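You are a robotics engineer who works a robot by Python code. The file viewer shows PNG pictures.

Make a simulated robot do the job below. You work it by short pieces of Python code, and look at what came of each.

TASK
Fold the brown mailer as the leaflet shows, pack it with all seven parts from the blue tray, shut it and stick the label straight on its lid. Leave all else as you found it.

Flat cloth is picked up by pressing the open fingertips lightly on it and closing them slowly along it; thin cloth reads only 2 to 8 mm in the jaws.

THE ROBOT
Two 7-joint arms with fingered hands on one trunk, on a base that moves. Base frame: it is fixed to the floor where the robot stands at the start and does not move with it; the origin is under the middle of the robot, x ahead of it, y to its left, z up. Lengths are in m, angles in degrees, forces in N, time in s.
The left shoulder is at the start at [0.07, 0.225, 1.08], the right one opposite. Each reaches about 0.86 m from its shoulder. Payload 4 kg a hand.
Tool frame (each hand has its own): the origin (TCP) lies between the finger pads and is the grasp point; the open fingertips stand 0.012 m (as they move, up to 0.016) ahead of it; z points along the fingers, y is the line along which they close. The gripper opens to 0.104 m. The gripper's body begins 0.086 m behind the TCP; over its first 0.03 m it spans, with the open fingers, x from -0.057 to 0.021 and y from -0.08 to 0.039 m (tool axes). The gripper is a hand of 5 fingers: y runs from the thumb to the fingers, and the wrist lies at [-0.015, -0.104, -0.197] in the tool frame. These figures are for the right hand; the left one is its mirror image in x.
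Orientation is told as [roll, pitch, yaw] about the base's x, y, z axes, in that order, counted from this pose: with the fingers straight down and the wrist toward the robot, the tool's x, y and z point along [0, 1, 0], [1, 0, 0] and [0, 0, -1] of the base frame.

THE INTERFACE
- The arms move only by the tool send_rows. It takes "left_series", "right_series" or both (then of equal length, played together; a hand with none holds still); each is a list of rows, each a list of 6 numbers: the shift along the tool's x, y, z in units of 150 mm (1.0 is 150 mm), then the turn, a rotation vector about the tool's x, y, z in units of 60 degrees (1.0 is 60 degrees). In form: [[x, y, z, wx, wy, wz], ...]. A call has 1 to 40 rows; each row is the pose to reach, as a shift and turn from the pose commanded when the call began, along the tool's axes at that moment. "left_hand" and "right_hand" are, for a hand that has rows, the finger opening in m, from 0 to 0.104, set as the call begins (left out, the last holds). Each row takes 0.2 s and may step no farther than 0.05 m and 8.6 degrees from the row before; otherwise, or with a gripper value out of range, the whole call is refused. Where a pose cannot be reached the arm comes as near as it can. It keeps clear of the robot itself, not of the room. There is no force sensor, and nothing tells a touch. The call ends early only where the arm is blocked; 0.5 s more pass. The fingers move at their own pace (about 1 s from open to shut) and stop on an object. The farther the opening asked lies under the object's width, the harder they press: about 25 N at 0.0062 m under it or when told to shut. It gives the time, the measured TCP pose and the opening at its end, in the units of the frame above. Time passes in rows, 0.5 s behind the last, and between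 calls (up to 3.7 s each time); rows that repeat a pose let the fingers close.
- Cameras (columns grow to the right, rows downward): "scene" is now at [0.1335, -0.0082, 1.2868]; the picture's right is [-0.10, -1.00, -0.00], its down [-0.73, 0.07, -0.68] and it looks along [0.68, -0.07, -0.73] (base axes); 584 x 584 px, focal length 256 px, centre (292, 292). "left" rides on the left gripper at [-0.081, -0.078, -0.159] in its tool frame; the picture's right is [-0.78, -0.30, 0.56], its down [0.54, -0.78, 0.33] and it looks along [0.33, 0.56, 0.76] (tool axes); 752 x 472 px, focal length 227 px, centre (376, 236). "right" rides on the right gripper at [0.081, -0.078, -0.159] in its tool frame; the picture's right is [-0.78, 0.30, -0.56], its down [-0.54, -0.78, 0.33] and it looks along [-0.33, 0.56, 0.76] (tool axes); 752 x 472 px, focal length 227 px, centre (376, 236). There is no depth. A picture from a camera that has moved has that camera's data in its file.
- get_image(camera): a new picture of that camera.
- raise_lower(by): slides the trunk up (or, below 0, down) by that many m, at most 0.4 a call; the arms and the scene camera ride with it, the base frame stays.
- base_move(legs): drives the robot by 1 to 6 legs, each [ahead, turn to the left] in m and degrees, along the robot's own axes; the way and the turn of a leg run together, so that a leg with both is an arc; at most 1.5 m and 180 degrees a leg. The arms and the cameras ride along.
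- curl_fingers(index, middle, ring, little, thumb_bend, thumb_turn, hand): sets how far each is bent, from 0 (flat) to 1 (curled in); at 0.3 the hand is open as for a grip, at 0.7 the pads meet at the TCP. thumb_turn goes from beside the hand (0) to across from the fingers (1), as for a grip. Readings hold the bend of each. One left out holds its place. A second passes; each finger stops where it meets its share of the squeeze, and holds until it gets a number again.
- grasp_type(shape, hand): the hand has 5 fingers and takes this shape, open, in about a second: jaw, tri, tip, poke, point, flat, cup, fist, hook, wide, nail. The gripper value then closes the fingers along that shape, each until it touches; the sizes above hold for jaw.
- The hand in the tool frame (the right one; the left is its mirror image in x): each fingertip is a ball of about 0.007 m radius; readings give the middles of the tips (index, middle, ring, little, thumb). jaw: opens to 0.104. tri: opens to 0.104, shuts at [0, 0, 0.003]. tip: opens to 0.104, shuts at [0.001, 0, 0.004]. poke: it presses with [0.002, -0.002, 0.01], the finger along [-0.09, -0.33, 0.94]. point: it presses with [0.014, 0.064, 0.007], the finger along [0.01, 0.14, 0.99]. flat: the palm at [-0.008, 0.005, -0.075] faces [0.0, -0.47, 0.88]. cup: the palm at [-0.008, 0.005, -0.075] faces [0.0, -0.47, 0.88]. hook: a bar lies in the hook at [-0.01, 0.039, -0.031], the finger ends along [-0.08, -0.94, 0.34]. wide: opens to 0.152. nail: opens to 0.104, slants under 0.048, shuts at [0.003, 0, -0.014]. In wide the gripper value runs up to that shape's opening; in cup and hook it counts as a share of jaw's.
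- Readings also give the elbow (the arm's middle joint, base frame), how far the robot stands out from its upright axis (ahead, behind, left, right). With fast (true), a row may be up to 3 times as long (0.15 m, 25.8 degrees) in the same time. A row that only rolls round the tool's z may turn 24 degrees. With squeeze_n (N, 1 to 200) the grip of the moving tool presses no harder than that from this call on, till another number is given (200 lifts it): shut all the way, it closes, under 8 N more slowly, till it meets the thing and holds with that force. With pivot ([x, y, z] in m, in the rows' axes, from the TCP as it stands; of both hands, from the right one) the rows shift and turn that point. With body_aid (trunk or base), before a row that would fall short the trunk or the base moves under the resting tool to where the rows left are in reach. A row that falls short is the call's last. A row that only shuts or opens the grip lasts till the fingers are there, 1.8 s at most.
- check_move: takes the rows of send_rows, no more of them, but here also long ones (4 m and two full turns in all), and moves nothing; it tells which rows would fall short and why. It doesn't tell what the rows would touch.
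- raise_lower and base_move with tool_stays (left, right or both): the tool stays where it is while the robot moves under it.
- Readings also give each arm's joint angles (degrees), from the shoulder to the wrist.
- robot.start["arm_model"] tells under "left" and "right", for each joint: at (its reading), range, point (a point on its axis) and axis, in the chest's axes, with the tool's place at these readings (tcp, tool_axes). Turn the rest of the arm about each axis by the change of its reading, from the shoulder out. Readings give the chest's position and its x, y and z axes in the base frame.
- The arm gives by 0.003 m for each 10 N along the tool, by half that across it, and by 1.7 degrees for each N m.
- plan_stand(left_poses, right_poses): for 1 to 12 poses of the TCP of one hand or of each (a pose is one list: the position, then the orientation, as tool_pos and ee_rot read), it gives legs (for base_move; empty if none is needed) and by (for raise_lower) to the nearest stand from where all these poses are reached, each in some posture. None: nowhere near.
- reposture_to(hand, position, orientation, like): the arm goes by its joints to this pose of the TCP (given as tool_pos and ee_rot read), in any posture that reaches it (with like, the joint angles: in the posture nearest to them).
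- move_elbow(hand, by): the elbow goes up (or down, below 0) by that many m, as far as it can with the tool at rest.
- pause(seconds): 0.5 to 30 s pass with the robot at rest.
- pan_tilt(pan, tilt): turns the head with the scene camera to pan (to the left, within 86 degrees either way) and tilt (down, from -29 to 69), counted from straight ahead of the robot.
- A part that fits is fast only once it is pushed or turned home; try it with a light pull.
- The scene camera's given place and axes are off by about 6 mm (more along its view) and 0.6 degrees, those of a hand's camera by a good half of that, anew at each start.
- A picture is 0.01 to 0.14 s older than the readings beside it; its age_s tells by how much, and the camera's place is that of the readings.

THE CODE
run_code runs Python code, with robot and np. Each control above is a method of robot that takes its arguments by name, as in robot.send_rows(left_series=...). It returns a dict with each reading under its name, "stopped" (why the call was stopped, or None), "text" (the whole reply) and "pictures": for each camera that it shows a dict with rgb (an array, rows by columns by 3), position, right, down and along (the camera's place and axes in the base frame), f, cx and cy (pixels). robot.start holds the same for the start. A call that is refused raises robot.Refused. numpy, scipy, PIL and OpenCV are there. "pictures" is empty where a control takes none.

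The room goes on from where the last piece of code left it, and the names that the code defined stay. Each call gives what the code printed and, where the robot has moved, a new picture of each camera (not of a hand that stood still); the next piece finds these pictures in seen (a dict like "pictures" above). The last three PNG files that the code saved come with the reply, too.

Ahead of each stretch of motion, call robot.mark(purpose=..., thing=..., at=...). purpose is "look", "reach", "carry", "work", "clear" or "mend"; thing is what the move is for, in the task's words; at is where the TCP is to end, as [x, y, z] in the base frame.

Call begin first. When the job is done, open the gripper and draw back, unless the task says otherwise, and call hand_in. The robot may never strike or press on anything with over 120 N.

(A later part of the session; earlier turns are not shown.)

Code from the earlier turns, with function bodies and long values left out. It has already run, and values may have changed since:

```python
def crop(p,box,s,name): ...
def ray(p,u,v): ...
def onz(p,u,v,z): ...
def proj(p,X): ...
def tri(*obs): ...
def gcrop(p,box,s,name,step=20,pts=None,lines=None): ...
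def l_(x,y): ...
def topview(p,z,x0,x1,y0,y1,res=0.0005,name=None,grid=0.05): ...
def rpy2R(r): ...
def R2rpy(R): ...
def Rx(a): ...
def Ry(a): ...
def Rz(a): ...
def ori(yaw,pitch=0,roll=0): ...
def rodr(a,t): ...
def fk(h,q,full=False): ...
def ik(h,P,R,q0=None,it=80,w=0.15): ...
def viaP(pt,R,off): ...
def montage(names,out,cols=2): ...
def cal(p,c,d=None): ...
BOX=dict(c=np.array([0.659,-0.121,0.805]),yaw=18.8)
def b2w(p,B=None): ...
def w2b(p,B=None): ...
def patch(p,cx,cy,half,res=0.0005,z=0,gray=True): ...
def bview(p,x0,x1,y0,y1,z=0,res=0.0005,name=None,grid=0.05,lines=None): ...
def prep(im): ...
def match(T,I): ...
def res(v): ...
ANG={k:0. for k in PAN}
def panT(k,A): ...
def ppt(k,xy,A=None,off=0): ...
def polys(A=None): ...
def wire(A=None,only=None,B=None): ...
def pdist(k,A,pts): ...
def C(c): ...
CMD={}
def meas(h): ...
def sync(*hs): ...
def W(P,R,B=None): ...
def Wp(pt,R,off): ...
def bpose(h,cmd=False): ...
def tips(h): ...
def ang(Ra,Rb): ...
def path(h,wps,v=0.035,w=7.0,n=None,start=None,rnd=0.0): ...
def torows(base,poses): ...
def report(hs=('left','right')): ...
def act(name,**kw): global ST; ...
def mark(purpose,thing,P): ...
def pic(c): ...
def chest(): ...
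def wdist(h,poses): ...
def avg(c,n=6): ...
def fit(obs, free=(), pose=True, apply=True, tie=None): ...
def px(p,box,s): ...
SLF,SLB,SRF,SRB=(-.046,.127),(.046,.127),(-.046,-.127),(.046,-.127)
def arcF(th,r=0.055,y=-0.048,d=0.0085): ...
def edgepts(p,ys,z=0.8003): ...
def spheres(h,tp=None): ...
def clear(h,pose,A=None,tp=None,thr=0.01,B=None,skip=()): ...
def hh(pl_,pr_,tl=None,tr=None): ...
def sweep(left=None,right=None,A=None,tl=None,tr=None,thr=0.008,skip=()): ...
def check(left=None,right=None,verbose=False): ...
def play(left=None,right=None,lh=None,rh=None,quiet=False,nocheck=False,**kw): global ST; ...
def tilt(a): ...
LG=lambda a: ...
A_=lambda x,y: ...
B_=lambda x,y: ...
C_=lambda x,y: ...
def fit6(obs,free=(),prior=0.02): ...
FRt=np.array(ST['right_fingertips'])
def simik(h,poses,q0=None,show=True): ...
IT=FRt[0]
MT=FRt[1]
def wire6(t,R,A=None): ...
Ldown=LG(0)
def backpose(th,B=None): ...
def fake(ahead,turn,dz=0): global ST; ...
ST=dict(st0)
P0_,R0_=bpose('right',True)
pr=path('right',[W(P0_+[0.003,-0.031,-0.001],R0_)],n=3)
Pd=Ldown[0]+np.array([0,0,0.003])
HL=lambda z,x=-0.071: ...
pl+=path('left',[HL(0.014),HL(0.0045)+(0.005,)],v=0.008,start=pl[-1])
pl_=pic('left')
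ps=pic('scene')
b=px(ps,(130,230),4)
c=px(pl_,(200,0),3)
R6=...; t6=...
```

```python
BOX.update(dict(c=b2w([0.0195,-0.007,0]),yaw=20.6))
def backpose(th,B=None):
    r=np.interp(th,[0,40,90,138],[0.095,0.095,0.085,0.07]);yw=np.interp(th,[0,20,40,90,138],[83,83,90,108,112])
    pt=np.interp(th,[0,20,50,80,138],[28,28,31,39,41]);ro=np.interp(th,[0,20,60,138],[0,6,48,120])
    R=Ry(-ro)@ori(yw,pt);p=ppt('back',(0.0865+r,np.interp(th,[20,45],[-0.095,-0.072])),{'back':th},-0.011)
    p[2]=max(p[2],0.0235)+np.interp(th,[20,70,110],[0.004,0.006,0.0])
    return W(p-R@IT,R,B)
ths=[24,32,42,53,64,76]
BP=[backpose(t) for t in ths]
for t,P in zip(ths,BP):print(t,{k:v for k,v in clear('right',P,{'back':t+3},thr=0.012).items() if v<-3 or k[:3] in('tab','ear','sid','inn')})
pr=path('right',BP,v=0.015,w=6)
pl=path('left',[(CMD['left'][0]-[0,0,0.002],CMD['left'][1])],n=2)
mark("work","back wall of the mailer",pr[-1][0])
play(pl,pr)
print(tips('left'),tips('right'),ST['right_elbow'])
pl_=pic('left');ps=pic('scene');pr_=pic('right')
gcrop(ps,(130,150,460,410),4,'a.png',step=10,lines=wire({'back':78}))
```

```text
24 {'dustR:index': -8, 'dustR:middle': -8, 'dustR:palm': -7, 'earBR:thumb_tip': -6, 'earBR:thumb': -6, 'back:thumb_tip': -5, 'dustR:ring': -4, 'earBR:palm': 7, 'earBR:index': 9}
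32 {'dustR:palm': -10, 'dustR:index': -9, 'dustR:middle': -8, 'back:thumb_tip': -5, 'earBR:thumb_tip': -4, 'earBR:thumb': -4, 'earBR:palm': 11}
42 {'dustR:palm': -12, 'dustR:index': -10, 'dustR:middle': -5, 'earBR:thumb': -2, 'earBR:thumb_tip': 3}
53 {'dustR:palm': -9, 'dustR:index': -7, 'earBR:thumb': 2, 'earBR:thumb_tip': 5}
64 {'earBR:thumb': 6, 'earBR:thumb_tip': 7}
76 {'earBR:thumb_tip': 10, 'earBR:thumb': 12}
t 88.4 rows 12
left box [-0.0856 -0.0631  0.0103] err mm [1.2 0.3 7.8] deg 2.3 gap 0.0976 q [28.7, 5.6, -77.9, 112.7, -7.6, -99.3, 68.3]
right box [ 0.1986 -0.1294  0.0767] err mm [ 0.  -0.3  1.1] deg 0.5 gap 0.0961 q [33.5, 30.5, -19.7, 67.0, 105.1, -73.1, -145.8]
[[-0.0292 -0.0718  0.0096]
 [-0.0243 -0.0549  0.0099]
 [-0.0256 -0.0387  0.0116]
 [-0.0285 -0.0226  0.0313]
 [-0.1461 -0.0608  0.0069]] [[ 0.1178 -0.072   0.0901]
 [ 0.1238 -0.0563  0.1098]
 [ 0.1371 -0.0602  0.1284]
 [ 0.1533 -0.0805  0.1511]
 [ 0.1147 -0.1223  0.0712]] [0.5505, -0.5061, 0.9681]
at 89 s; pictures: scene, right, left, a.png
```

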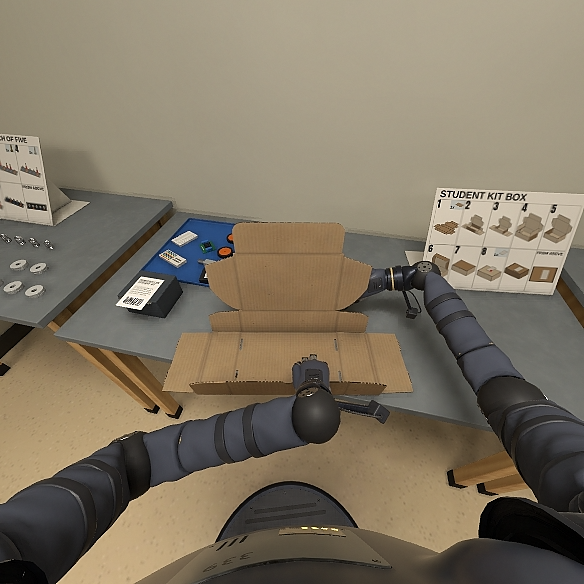

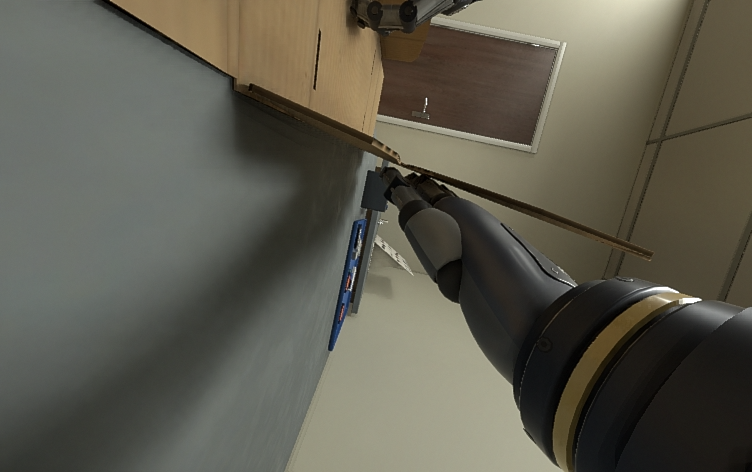

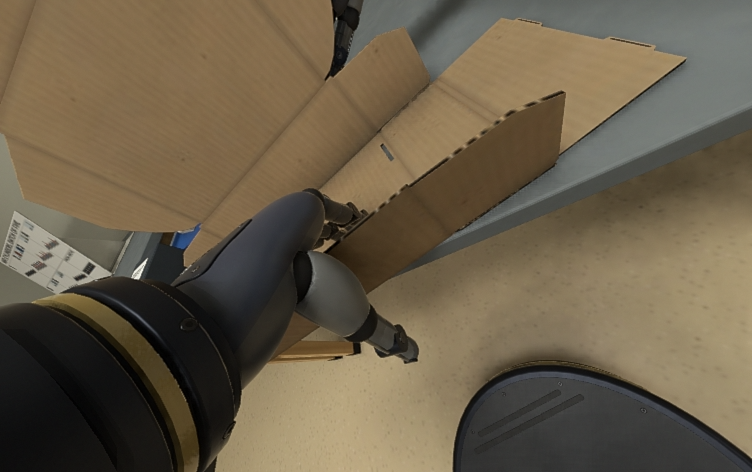

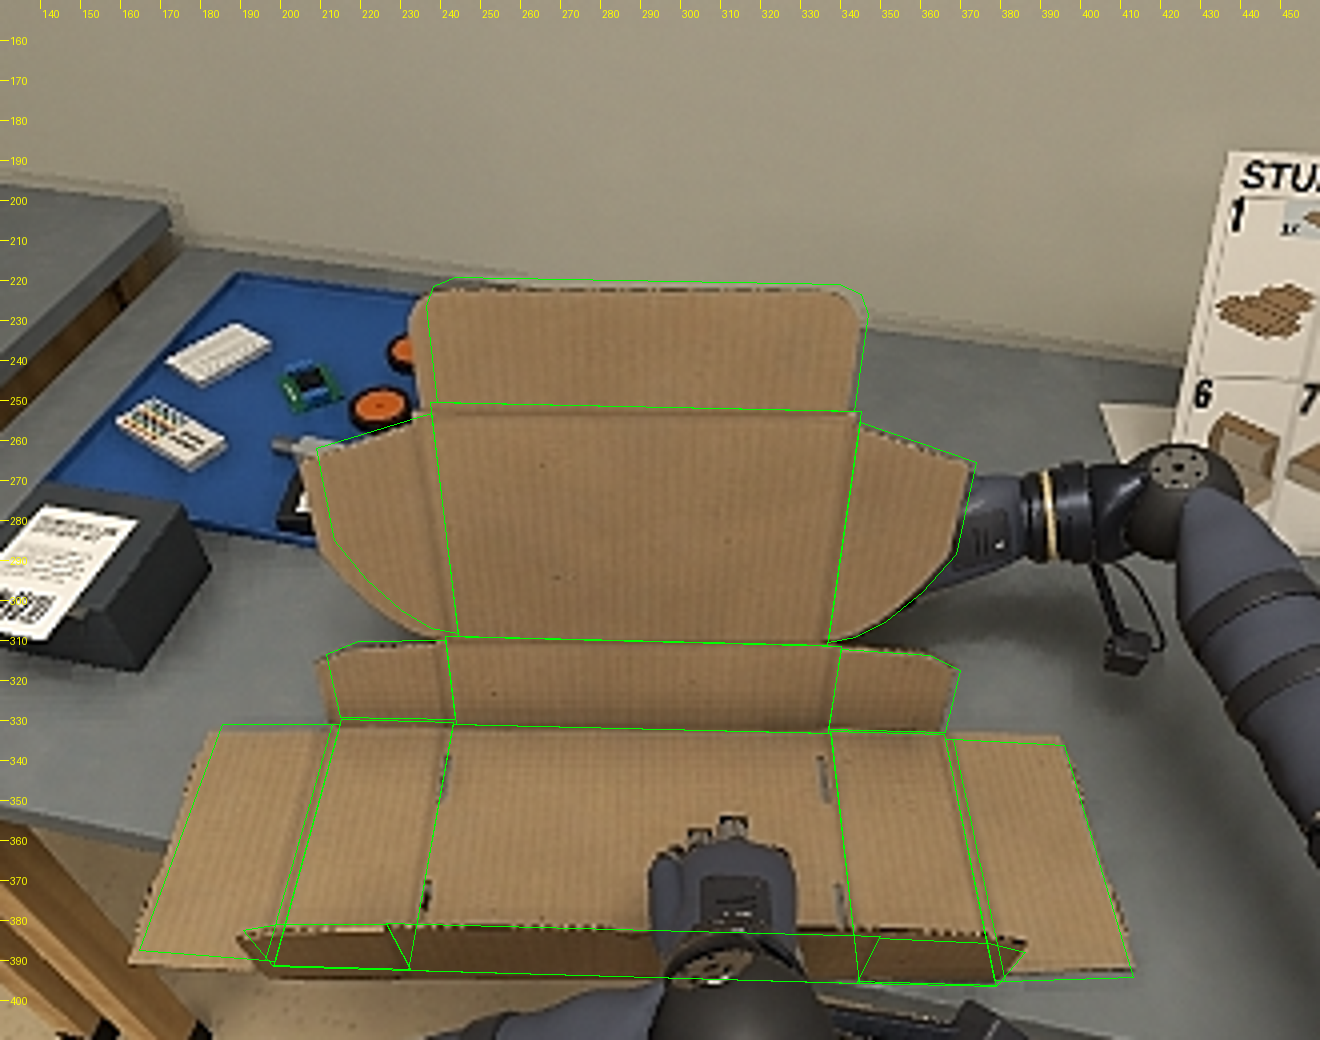

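```python
BOX.update(dict(c=b2w([-0.001,0.002,0]),yaw=21.3))
def backpose2(th):
    r=np.interp(th,[76,100,138],[0.086,0.07,0.066]);yw=np.interp(th,[76,100,138],[103,112,118])
    pt=np.interp(th,[76,138],[38,42]);ro=np.interp(th,[76,138],[63,100])
    R=Ry(-ro)@ori(yw,pt);p=ppt('back',(0.0865+r,np.interp(th,[76,100],[-0.072,-0.062])),{'back':th},-0.009)
    return W(p-R@IT,R)
ths=[88,100,112,122,131,138]
BP=[backpose2(t) for t in ths]
for t,P in zip(ths,BP):print(t,clear('right',P,{'back':t},thr=0.006),hh(meas('left'),P),{k:v for k,v in clear('left',meas('left'),{'back':t}).items() if k.split(':')[0] in('lid','tuck','back','dustR')})
pr=path('right',BP,v=0.014,w=5);print(check(right=pr));simik('right',BP);
```

```text
88 {'back:index_tip': 0, 'lid:index_tip': 0, 'lid:index': 0, 'back:thumb_tip': 1, 'back:index': 1, 'lid:middle_tip': 2, 'lid:middle': 3, 'dustR:palm': 4, 'dustR:index': 4, 'back:thumb': 5, 'earBR:thumb': 5} (109, 'middle', 'index_tip') {}
100 {'back:index_tip': 0, 'back:index': 1, 'back:thumb_tip': 2, 'lid:index': 2, 'lid:index_tip': 3, 'lid:middle_tip': 3, 'lid:middle': 5} (93, 'middle', 'index_tip') {}
112 {'back:index_tip': 0, 'back:index': 2, 'back:thumb_tip': 3, 'lid:index': 3, 'lid:index_tip': 4, 'lid:middle_tip': 4} (78, 'middle', 'index_tip') {}
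122 {'back:index_tip': 0, 'back:index': 2, 'back:thumb_tip': 3, 'lid:index': 4, 'lid:index_tip': 5, 'lid:middle_tip': 5} (67, 'middle', 'middle_tip') {}
131 {'back:index_tip': 0, 'back:index': 2, 'back:thumb_tip': 3, 'lid:index_tip': 5, 'lid:index': 5, 'lid:middle_tip': 6} (55, 'middle', 'middle_tip') {}
138 {'back:index_tip': 0, 'back:index': 3, 'back:thumb_tip': 4, 'lid:index_tip': 6, 'lid:index': 6} (47, 'middle', 'middle') {'tuck:wrist': -2}
True
[  30.   31.  -19.   74.  101.  -73. -149.] err 0 margin 23 elbow [-0.18 -0.37  0.16]
[  27.   32.  -19.   82.   97.  -70. -151.] err 0 margin 21 elbow [-0.19 -0.38  0.16]
[  23.   33.  -17.   89.   95.  -68. -153.] err 0 margin 19 elbow [-0.21 -0.39  0.15]
[  19.   34.  -16.   95.   92.  -65. -156.] err 0 margin 16 elbow [-0.23 -0.4   0.14]
[  16.   35.  -16.   99.   90.  -62. -159.] err 0 margin 13 elbow [-0.24 -0.4   0.14]
[  13.   36.  -15.  102.   89.  -60. -161.] err 0 margin 11 elbow [-0.26 -0.41  0.14]
at 91 s; pictures: scene, right
```

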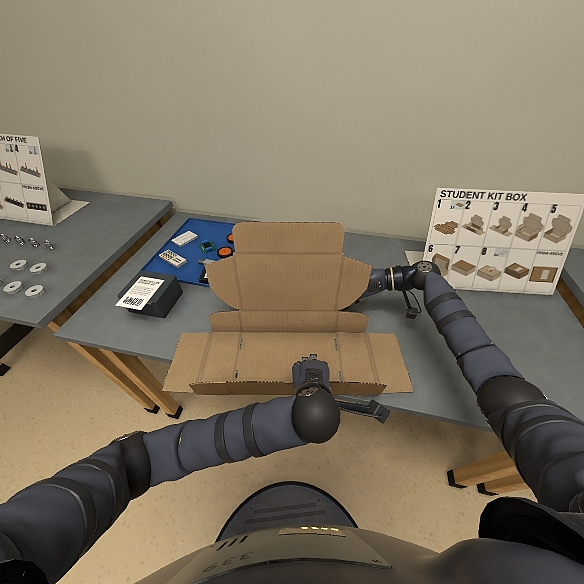

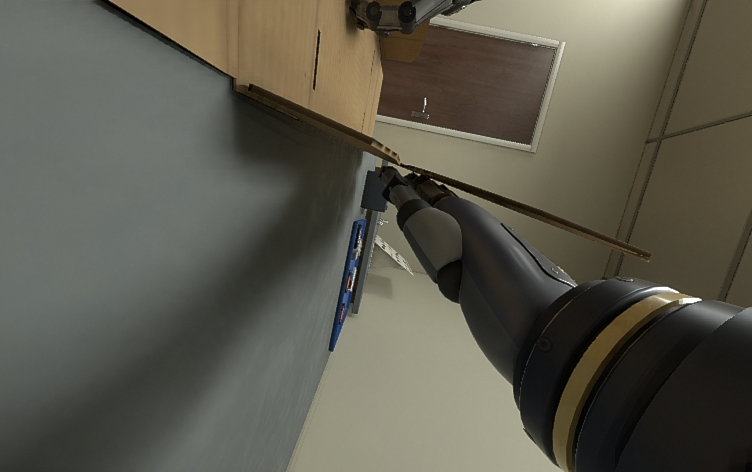

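```python
mark("work","back wall of the mailer",pr[-1][0])
play(right=pr)
print(tips('left'),tips('right'))
pl_=pic('left');ps=pic('scene');pr_=pic('right')
gcrop(pr_,(100,0,620,330),2.5,'a.png',lines=wire({'back':137}))
gcrop(ps,(130,230,460,450),4,'b.png',step=10,lines=wire({'back':137}))
```

```text
t 93.4 rows 8
right box [ 0.1186 -0.1043  0.1031] err mm [1.1 1.5 1.2] deg 0.5 gap 0.0961 q [14.7, 38.3, -18.7, 102.2, 90.7, -56.3, -160.8]
[[-0.026  -0.0747  0.0114]
 [-0.0224 -0.0578  0.0104]
 [-0.0219 -0.0416  0.0133]
 [-0.0248 -0.0254  0.033 ]
 [-0.1427 -0.062   0.0081]] [[ 0.0442 -0.0606  0.055 ]
 [ 0.0388 -0.0402  0.0673]
 [ 0.0365 -0.0381  0.0917]
 [ 0.0371 -0.0505  0.124 ]
 [ 0.0531 -0.1113  0.052 ]]
at 94 s; pictures: scene, right, a.png, b.png
```

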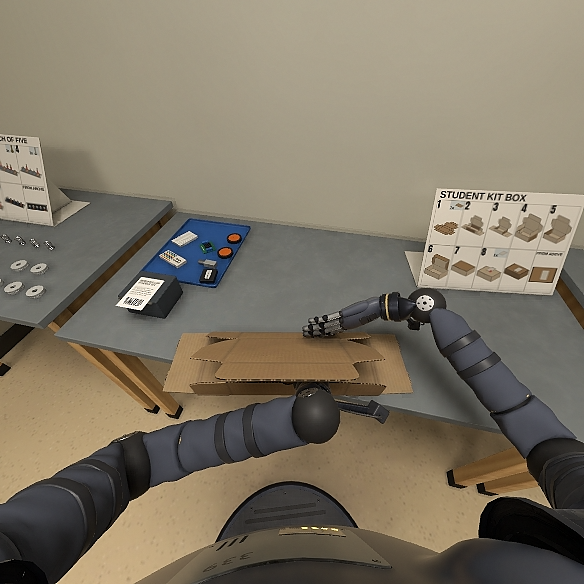

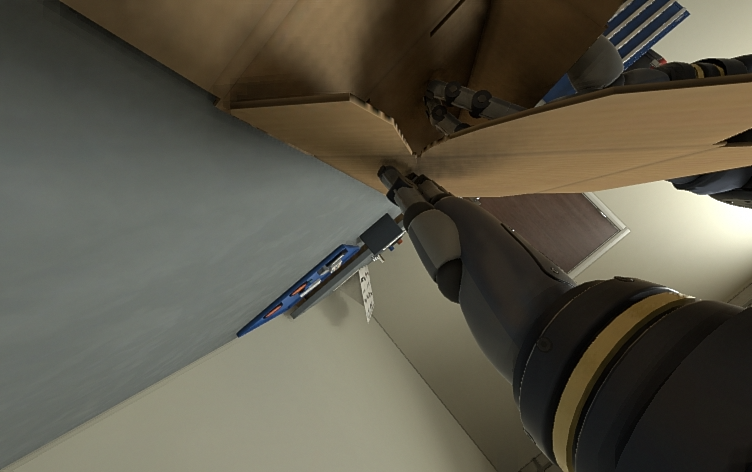

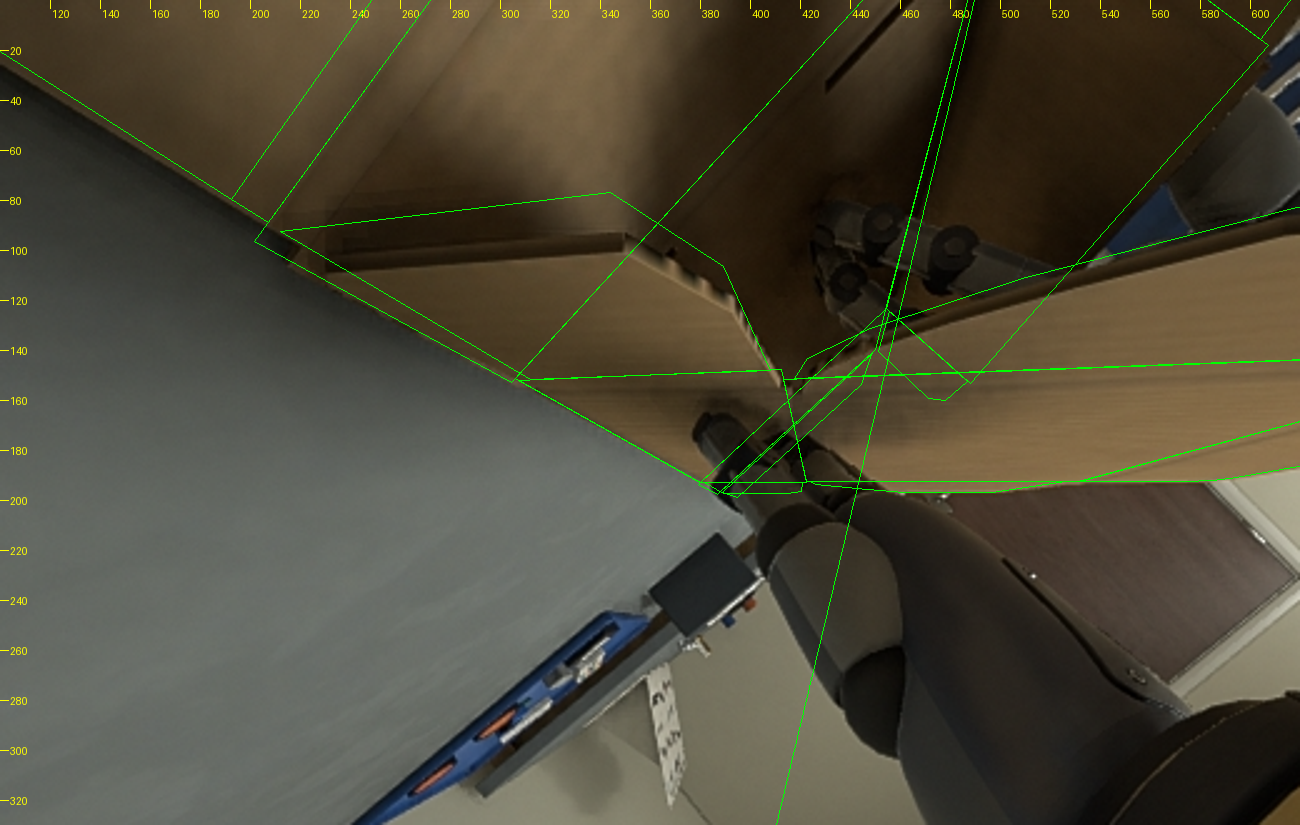

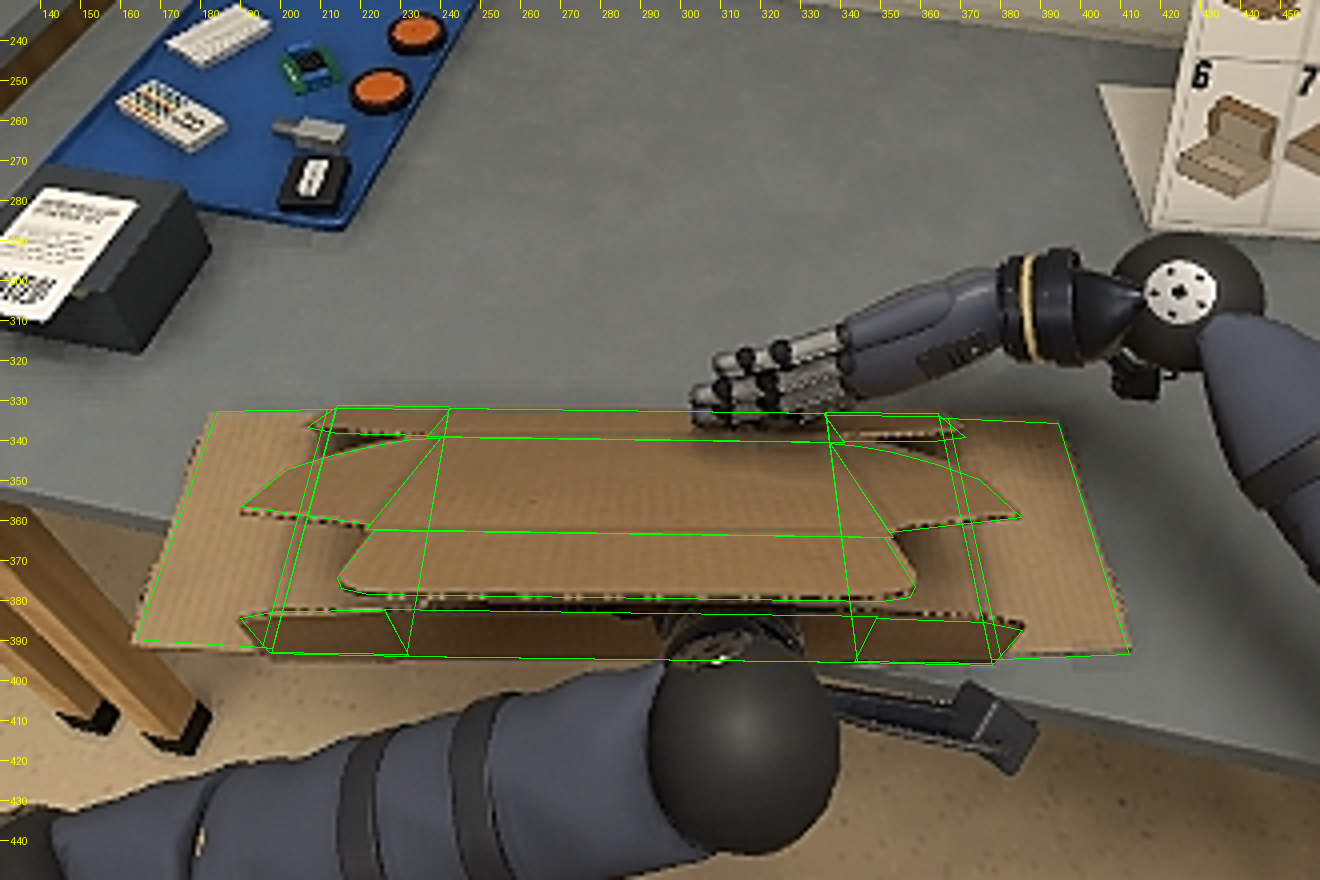

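```python
pr=path('right',[backpose2(t) for t in (125,110,95,80)],v=0.02,w=7)
mark("clear","back wall of the mailer",pr[-1][0])
play(right=pr)
pl_=pic('left');ps=pic('scene');pr_=pic('right')
gcrop(pr_,(100,0,720,330),2.2,'a.png',lines=wire({'back':90}))
gcrop(ps,(130,190,460,410),4,'b.png',step=10,lines=wire({'back':90}))
```

```text
t 97.1 rows 6
right box [ 0.1916 -0.1253  0.0744] err mm [0.1 1.1 1.2] deg 0.2 gap 0.0 q [32.8, 30.2, -20.4, 68.2, 104.6, -73.0, -148.5]
at 98 s; pictures: scene, right, a.png, b.png
```

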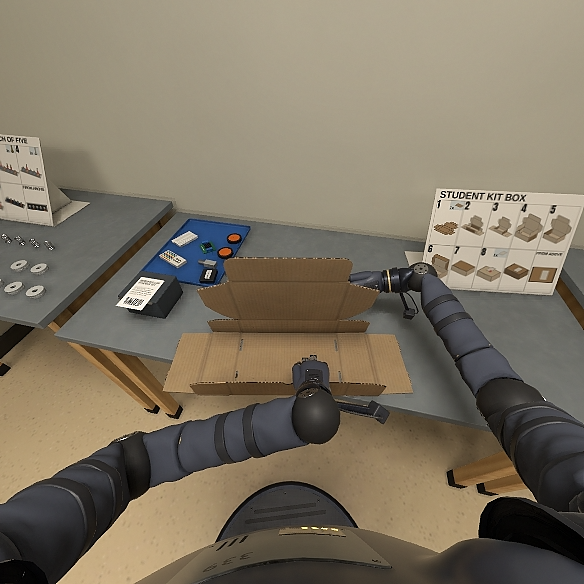

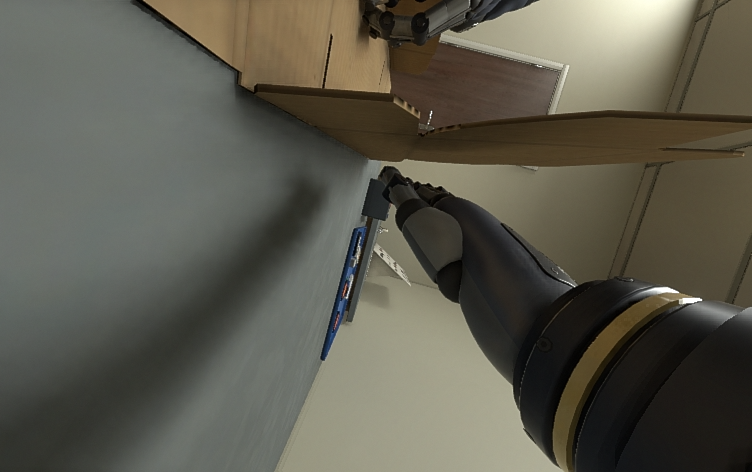

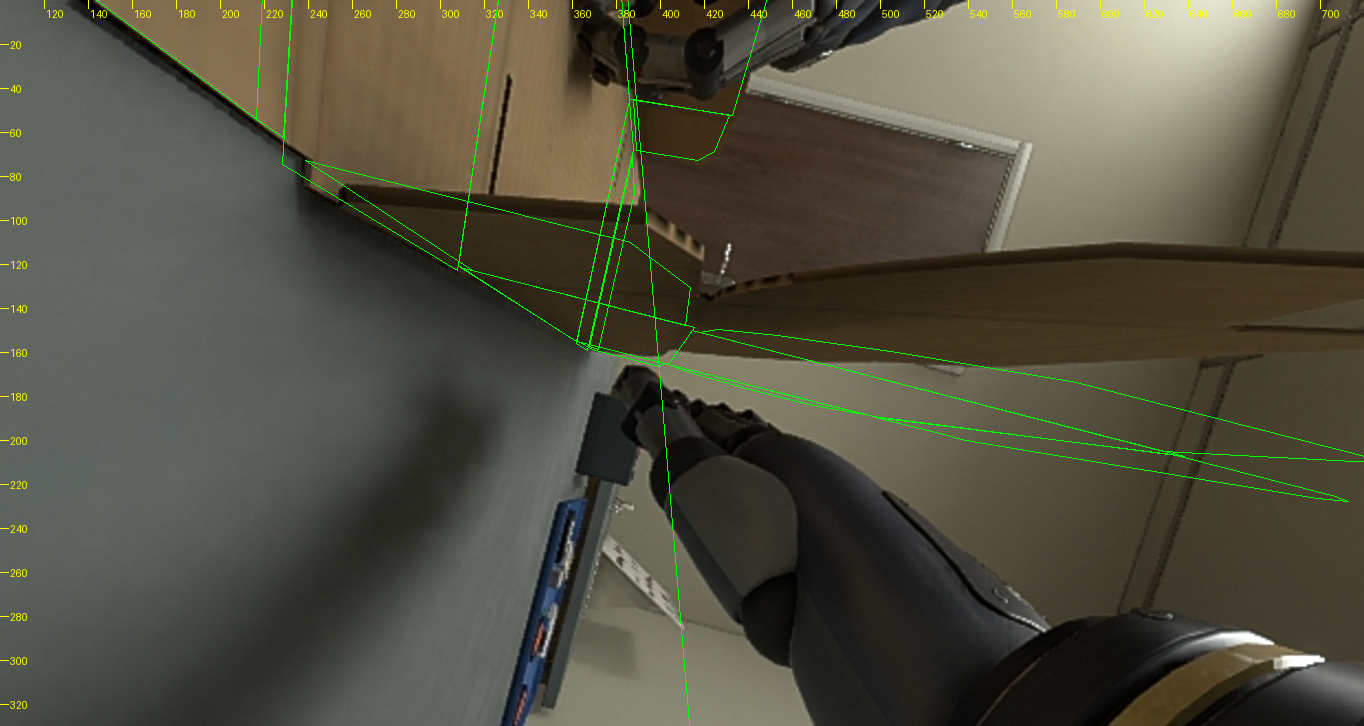

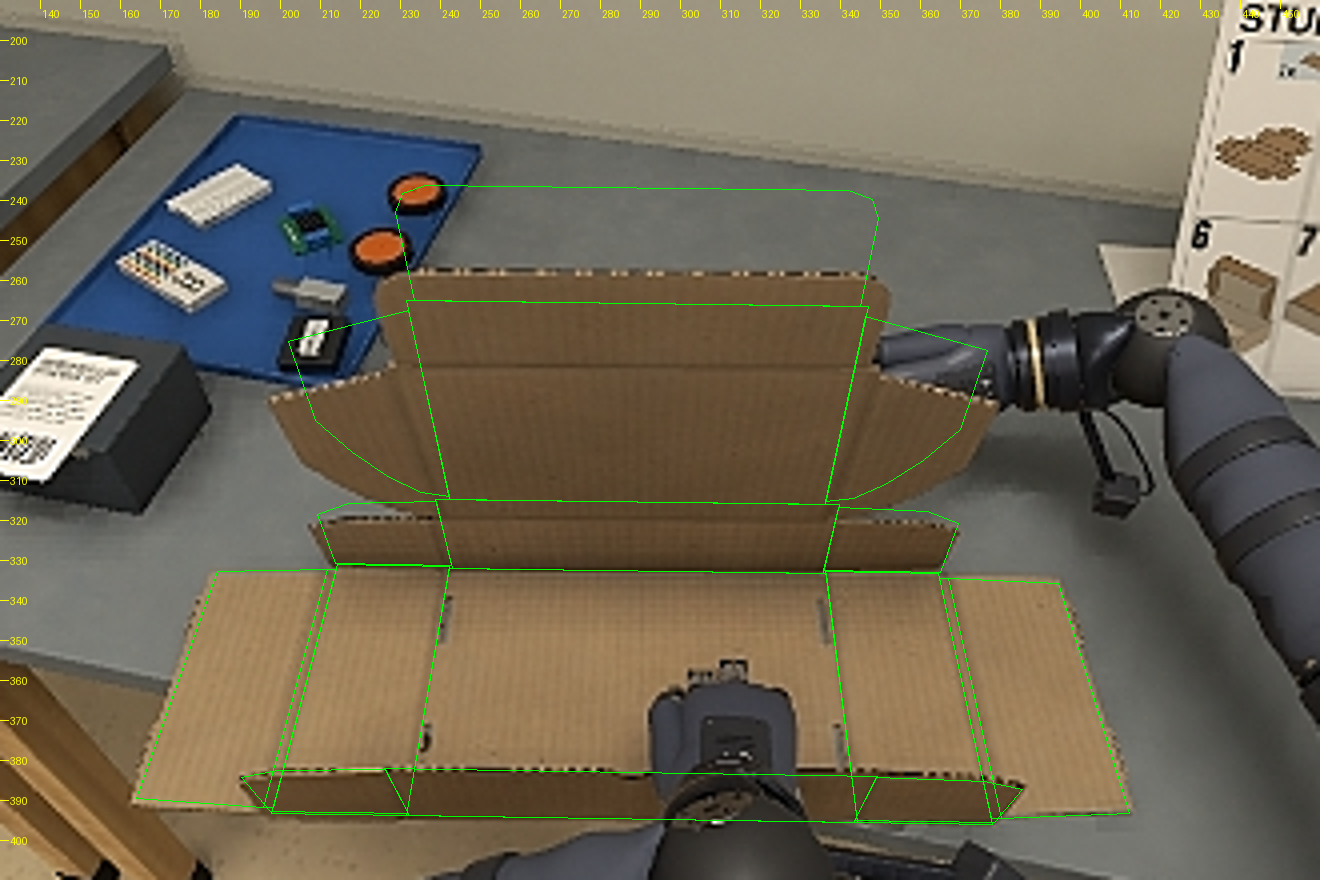

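```python
a=px(pr_,(100,0),2.2);b=px(ps,(130,190),4);ANG['back']=99
fit([b(447,618,'floor',SLB),b(824,619,'floor',SRB),b(133,806,'innerL',(-.079,.294)),b(1129,812,'innerR',(-.079,-.294)),b(268,399,'dustL',(.303,.191)),b(997,403,'dustR',(.303,-.191)),b(394,366,'lid',(.334,.12)),b(878,366,'lid',(.334,-.12)),b(309,527,'earBL',(.147,.211)),b(957,527,'earBR',(.147,-.211)),
     a(501,135,'floor',SRB),a(640,208,'earBR',(.147,-.211)),a(1232,328,'lid',(.334,-.12)),a(1110,246,'dustR',(.239,-.191)),a(708,296,'lid',(.166,-.122))],['back','lid','earBR','dustR'])
RT=FRt[2]
P0_,R0_=bpose('right',True);RB=ori(66,25)
def lidpt(th,r=0.15,y=-0.075,lid=0): return ppt('lid',(0.0865+r,y),{'back':th,'lid':lid},0.012)
wp=[W(P0_+[0,-0.10,0.005],R0_),Wp((0.115,-0.235,0.11),Ry(-35)@ori(95,32),MT),Wp((0.06,-0.235,0.135),ori(85,26),MT),Wp((0.0,-0.17,0.145),ori(72,25),MT),Wp(lidpt(99)-[0.02,0,0],RB,RT)]
pr=path('right',wp,rnd=1,w=8)
sweep(right=pr,thr=0.01);print(len(pr),wdist('right',pr).max())
for th,ld in ((99,0),(80,-8),(62,-16)):
    P=Wp(lidpt(th,lid=ld),RB,RT);print(th,clear('right',P,{'back':th,'lid':ld}),hh(CMD['left'],P),wdist('right',[P]))
```

```text
c [ 0.5701 -0.1012  0.8003] yaw 21.9 {'back': 98.4, 'lid': 1.7, 'earBR': -1.2, 'dustR': 1.6} res [-0.9  0.9 -0.8  1.2 -0.7 -0.2 -0.4 -0.3 -0.6 -0.7 -0.5  0.3 -1.2 -0.8 -1.9  0.  -0.2  0.6 -0.4  1.1 -5.9  0.  -0.9  0.   0.1 -0.2  3.2  0.3 -2.7 -0. ]
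18 0.5937985353690692
99 {'lid:little_tip': -6, 'lid:little': -3, 'dustR:little': -1, 'lid:ring_tip': 4, 'dustR:little_tip': 5, 'lid:ring': 7} (46, 'camera', 'camera') [0.35]
80 {'lid:little_tip': -5, 'lid:little': -1, 'dustR:little': 2, 'lid:ring_tip': 4, 'dustR:little_tip': 5, 'lid:ring': 8} (76, 'camera', 'camera') [0.3997]
62 {'lid:little_tip': -2, 'lid:little': 2, 'lid:ring_tip': 4, 'dustR:little': 5, 'dustR:little_tip': 6, 'lid:ring': 7} (114, 'camera', 'camera') [0.4556]
at 98 s; pictures: none, as the robot has not moved
```

```python
LT=FRt[3]
def lidpt(th,r=0.155,y=-0.095,lid=0): return ppt('lid',(0.0865+r,y),{'back':th,'lid':lid},0.007)
wp[-1]=Wp(lidpt(99,lid=2)-[0.015,0,0],RB,LT)
pr=path('right',wp,rnd=1,w=8)
mark("mend","lid of the mailer",pr[-1][0])
play(right=pr)
pr=path('right',[Wp(lidpt(th,lid=(th-98)*0.47),RB,LT) for th in (92,82,72,64)],v=0.022)
mark("mend","lid of the mailer",pr[-1][0])
play(right=pr)
ps=pic('scene');gcrop(ps,(130,150,460,410),3,'a.png',step=10,lines=wire({'back':64,'lid':-16}))
pr=path('right',[Wp(lidpt(th,lid=(th-98)*0.47),RB,LT) for th in (78,90,98)],v=0.035)
mark("clear","lid of the mailer",pr[-1][0])
play(right=pr)
ps=pic('scene');pr_=pic('right');pl_=pic('left');gcrop(ps,(130,190,460,410),4,'b.png',step=10,lines=wire({'back':88,'lid':0}))
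```

```text
t 102.3 rows 19
right box [-0.0352 -0.1182  0.0869] err mm [-1.1  2.1 -1. ] deg 0.4 gap 0.0 q [2.8, 62.8, -27.5, 126.5, 82.3, -31.0, -32.6]
t 104.3 rows 7
right box [ 0.0953 -0.117   0.068 ] err mm [ 0.2  3.4 -0.8] deg 0.3 gap 0.0 q [23.3, 46.2, -31.9, 99.1, 91.9, -45.2, -48.2]
t 106.0 rows 4
right box [-0.0129 -0.1181  0.089 ] err mm [ 0.9  2.3 -0.2] deg 0.5 gap 0.0 q [6.5, 60.1, -27.6, 122.9, 84.5, -34.2, -34.8]
at 107 s; pictures: scene, right, a.png, b.png
```

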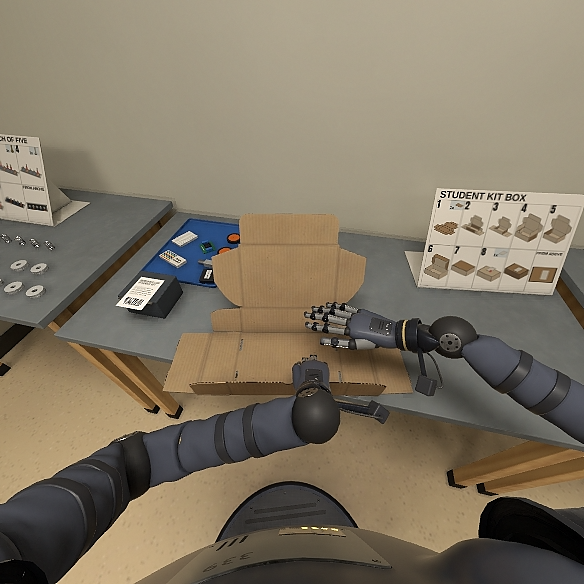

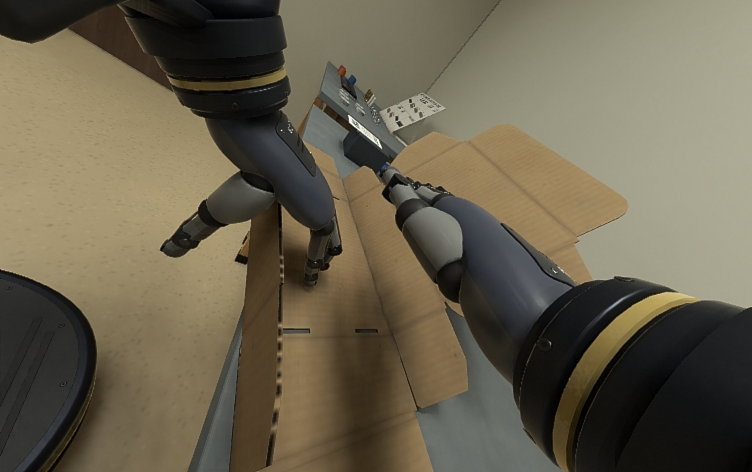

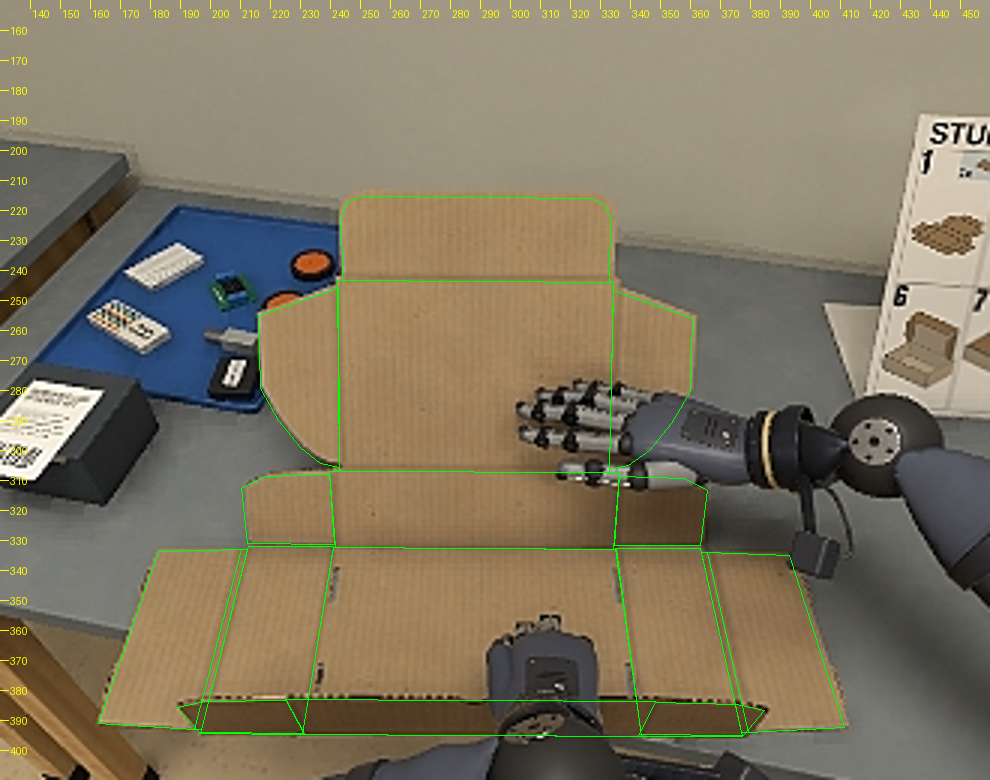

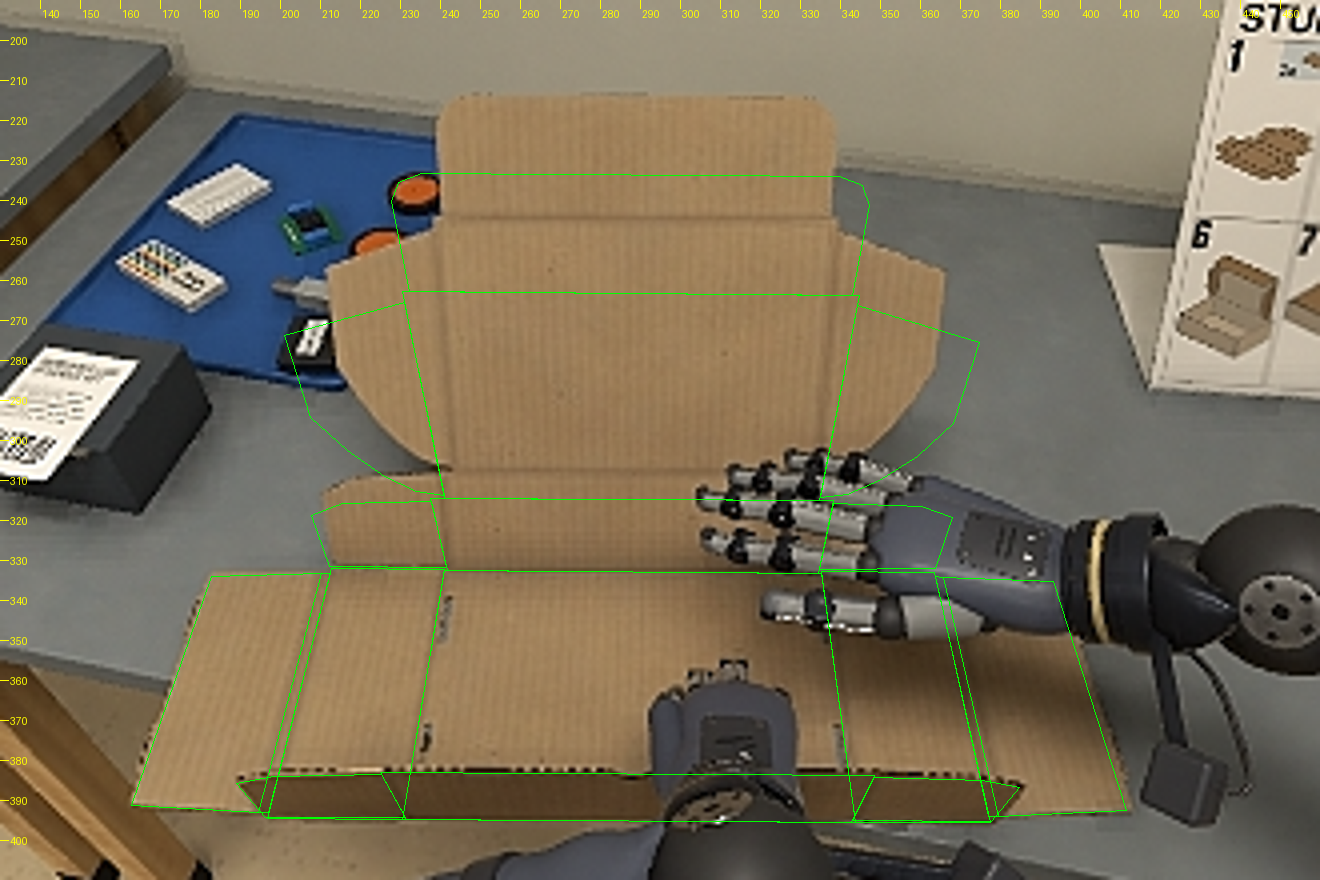

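```python
a=px(pr_,(0,0),1);b=px(ps,(130,190),4);ANG['back']=68;ANG['lid']=0
fit([b(447,618,'floor',SLB),b(133,806,'innerL',(-.079,.294)),b(1129,812,'innerR',(-.079,-.294)),b(327,268,'dustL',(.303,.191)),b(945,271,'dustR',(.303,-.191)),b(435,217,'lid',(.334,.12)),b(838,218,'lid',(.334,-.12)),b(322,490,'earBL',(.147,.211)),b(453,467,'lid',(.166,.122)),
     a(366.5,331,'floor',SRB),a(296,331,'floor',SRF),a(467.5,390,'earBR',(.147,-.211)),a(578.5,241,'lid',(.334,-.12)),a(471,139.5,'lid',(.334,.12))],['back','lid','dustR'])
gcrop(pr_,(220,100,660,472),3,'a.png',lines=wire())
```

```text
c [ 0.5748 -0.1007  0.8003] yaw 21.7 {'back': 70.6, 'lid': -5.9, 'dustR': -0.8} res [-0.1 -0.7  0.4 -2.6 -0.3 -1.8  0.1 -0.8  0.1 -0.2  1.  -0.3 -0.8  0.4  0.3  0.2 -0.1  0.1 -0.1  0.6 -4.4  0.7  0.4 -0.5 -0.2 -2.7 -4.3  0.6]
at 107 s; pictures: a.png
```

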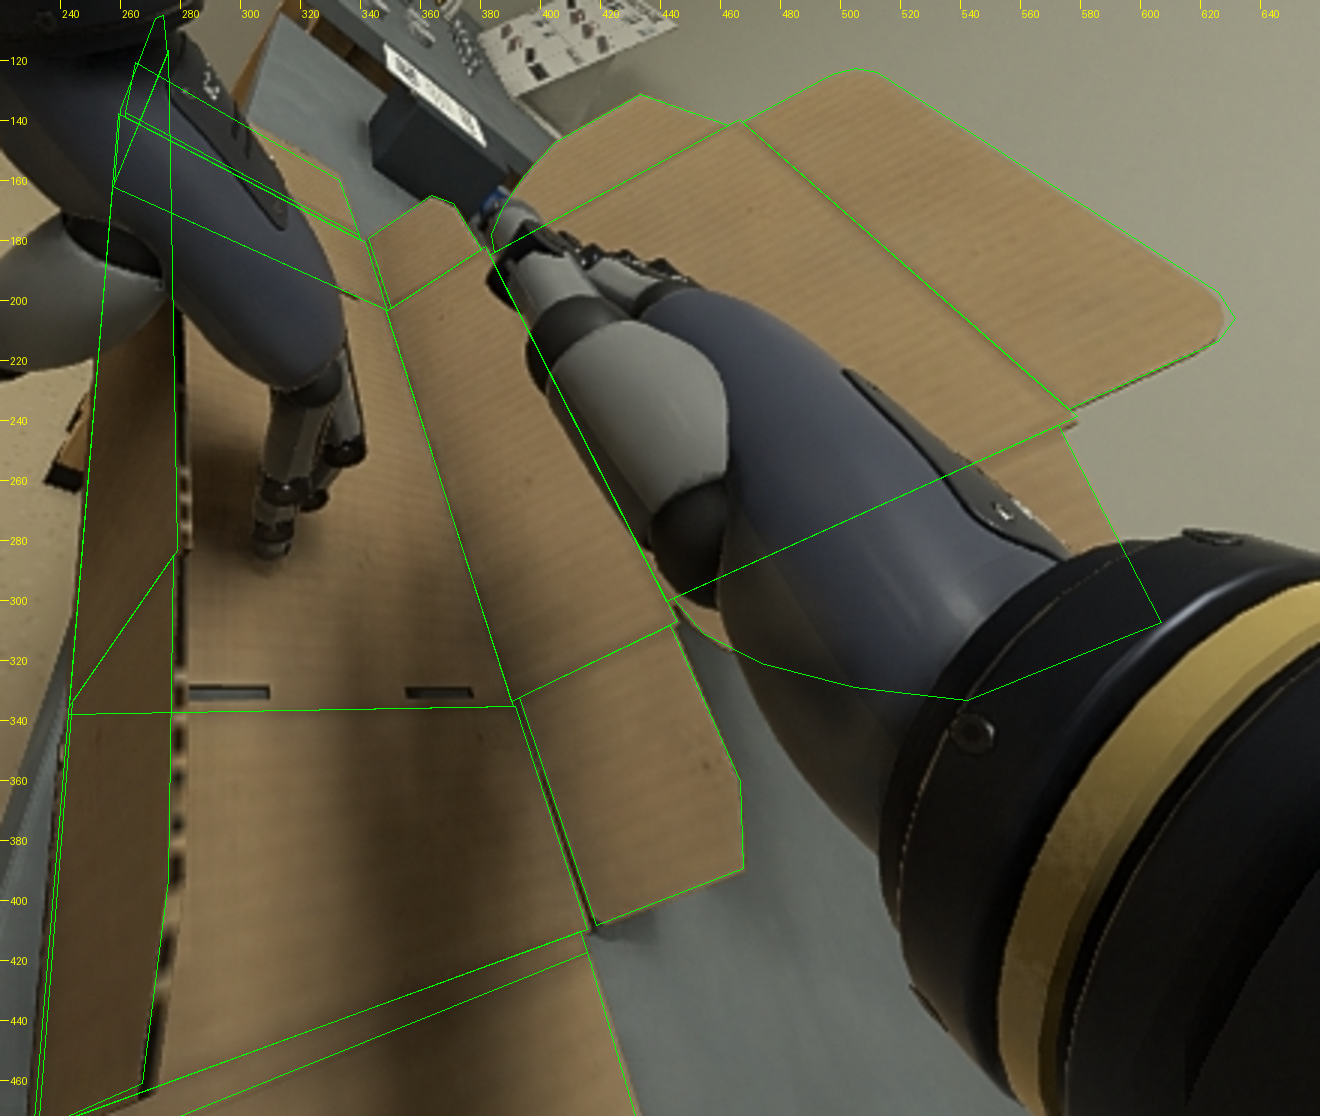

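```python
def backpose3(th,dy=0):
    r=np.interp(th,[60,76,100,138],[0.07,0.07,0.068,0.066]);yw=np.interp(th,[60,76,100,138],[102,105,112,118])
    pt=np.interp(th,[60,76,138],[37,38,42]);ro=np.interp(th,[60,76,138],[48,60,100])
    R=Ry(-ro)@ori(yw,pt);p=ppt('back',(0.0865+r,-0.065+dy),{'back':th},-0.009)
    return W(p-R@IT,R)
wp=[Wp((0.04,-0.235,0.125),ori(80,27),MT),Wp((0.12,-0.235,0.09),Ry(-30)@ori(92,33),MT),backpose3(62,-0.165),backpose3(62,-0.06),backpose3(66)]
pr=path('right',wp,rnd=0.8,w=8)
sweep(right=pr,thr=0.006);print(len(pr),wdist('right',pr).max())
p2=path('right',[backpose3(t) for t in (76,88,100,112,119,124.5)],v=0.016,w=6,start=pr[-1])
print(check(right=pr+p2))
```

```text
17 L {} R {'dustR:palm': 4, 'back:thumb_tip': 6, 'dustR:index': 6} 
18 0.6410454206744576
True
at 109 s; pictures: scene
```

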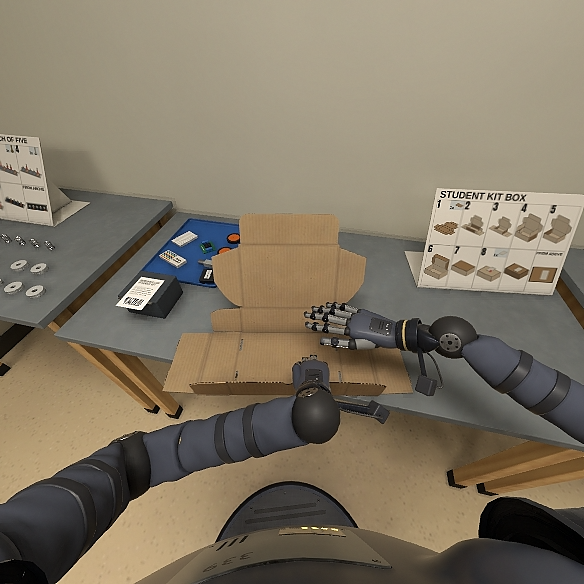

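```python
def leafd(poses,h='right'):
    c_,r_,n_=spheres(h);a=np.array([0.9823,-0.3964]);b=np.array([1.1076,-0.8001]);u=(b-a)/np.linalg.norm(b-a);o=[]
    for P,R in poses:
        q=(c_@R.T+P)[:,:2];t=np.clip((q-a)@u,0,np.linalg.norm(b-a));o.append((np.linalg.norm(q-a-t[:,None]*u,axis=1)-r_).min())
    return min(o)
wp=[Wp((0.04,-0.235,0.125),ori(76,27),MT),Wp((0.12,-0.23,0.085),Ry(-25)@ori(82,30),MT),Wp((0.142,-0.20,0.056),Ry(-40)@ori(90,32),IT),backpose3(61,-0.06),backpose3(66)]
pr=path('right',wp,rnd=0.8,w=8)
sweep(right=pr,thr=0.006);print(len(pr),wdist('right',pr).max(),leafd(pr))
p2=path('right',[backpose3(t) for t in (76,88,100,112,119,124.5)],v=0.016,w=6,start=pr[-1])
assert leafd(pr)>0.035
mark("mend","back wall of the mailer",p2[-1][0])
play(right=pr+p2)
prm=pic('right')
pr=path('right',[backpose3(t) for t in (110,95,78)],v=0.02,w=7)
mark("clear","back wall of the mailer",pr[-1][0])
play(right=pr)
gcrop(prm,(100,0,720,330),2.2,'a.png',lines=wire({'back':124,'lid':-4}))
ps=pic('scene');pr_=pic('right');gcrop(ps,(130,190,460,410),4,'b.png',step=10,lines=wire({'back':88}));gcrop(pr_,(100,0,720,330),2.2,'c.png',lines=wire({'back':88}))
```

```text
11 L {} R {'table:camera': 5} 
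15 L {} R {'dustR:palm': 4, 'back:thumb_tip': 6, 'dustR:index': 6} 
16 0.6203890196268582 0.06476712274141548
t 114.1 rows 23
right box [ 0.1372 -0.1105  0.0988] err mm [1.1 0.7 0.6] deg 0.2 gap 0.0961 q [21.8, 38.1, -22.0, 93.9, 96.1, -60.4, -157.6]
t 116.3 rows 5
right box [ 0.1921 -0.1182  0.0535] err mm [ 1.1  2.5 -0.9] deg 0.2 gap 0.0961 q [36.4, 28.8, -24.6, 61.8, 105.3, -74.0, -148.2]
at 117 s; pictures: scene, right, a.png, b.png, c.png
```

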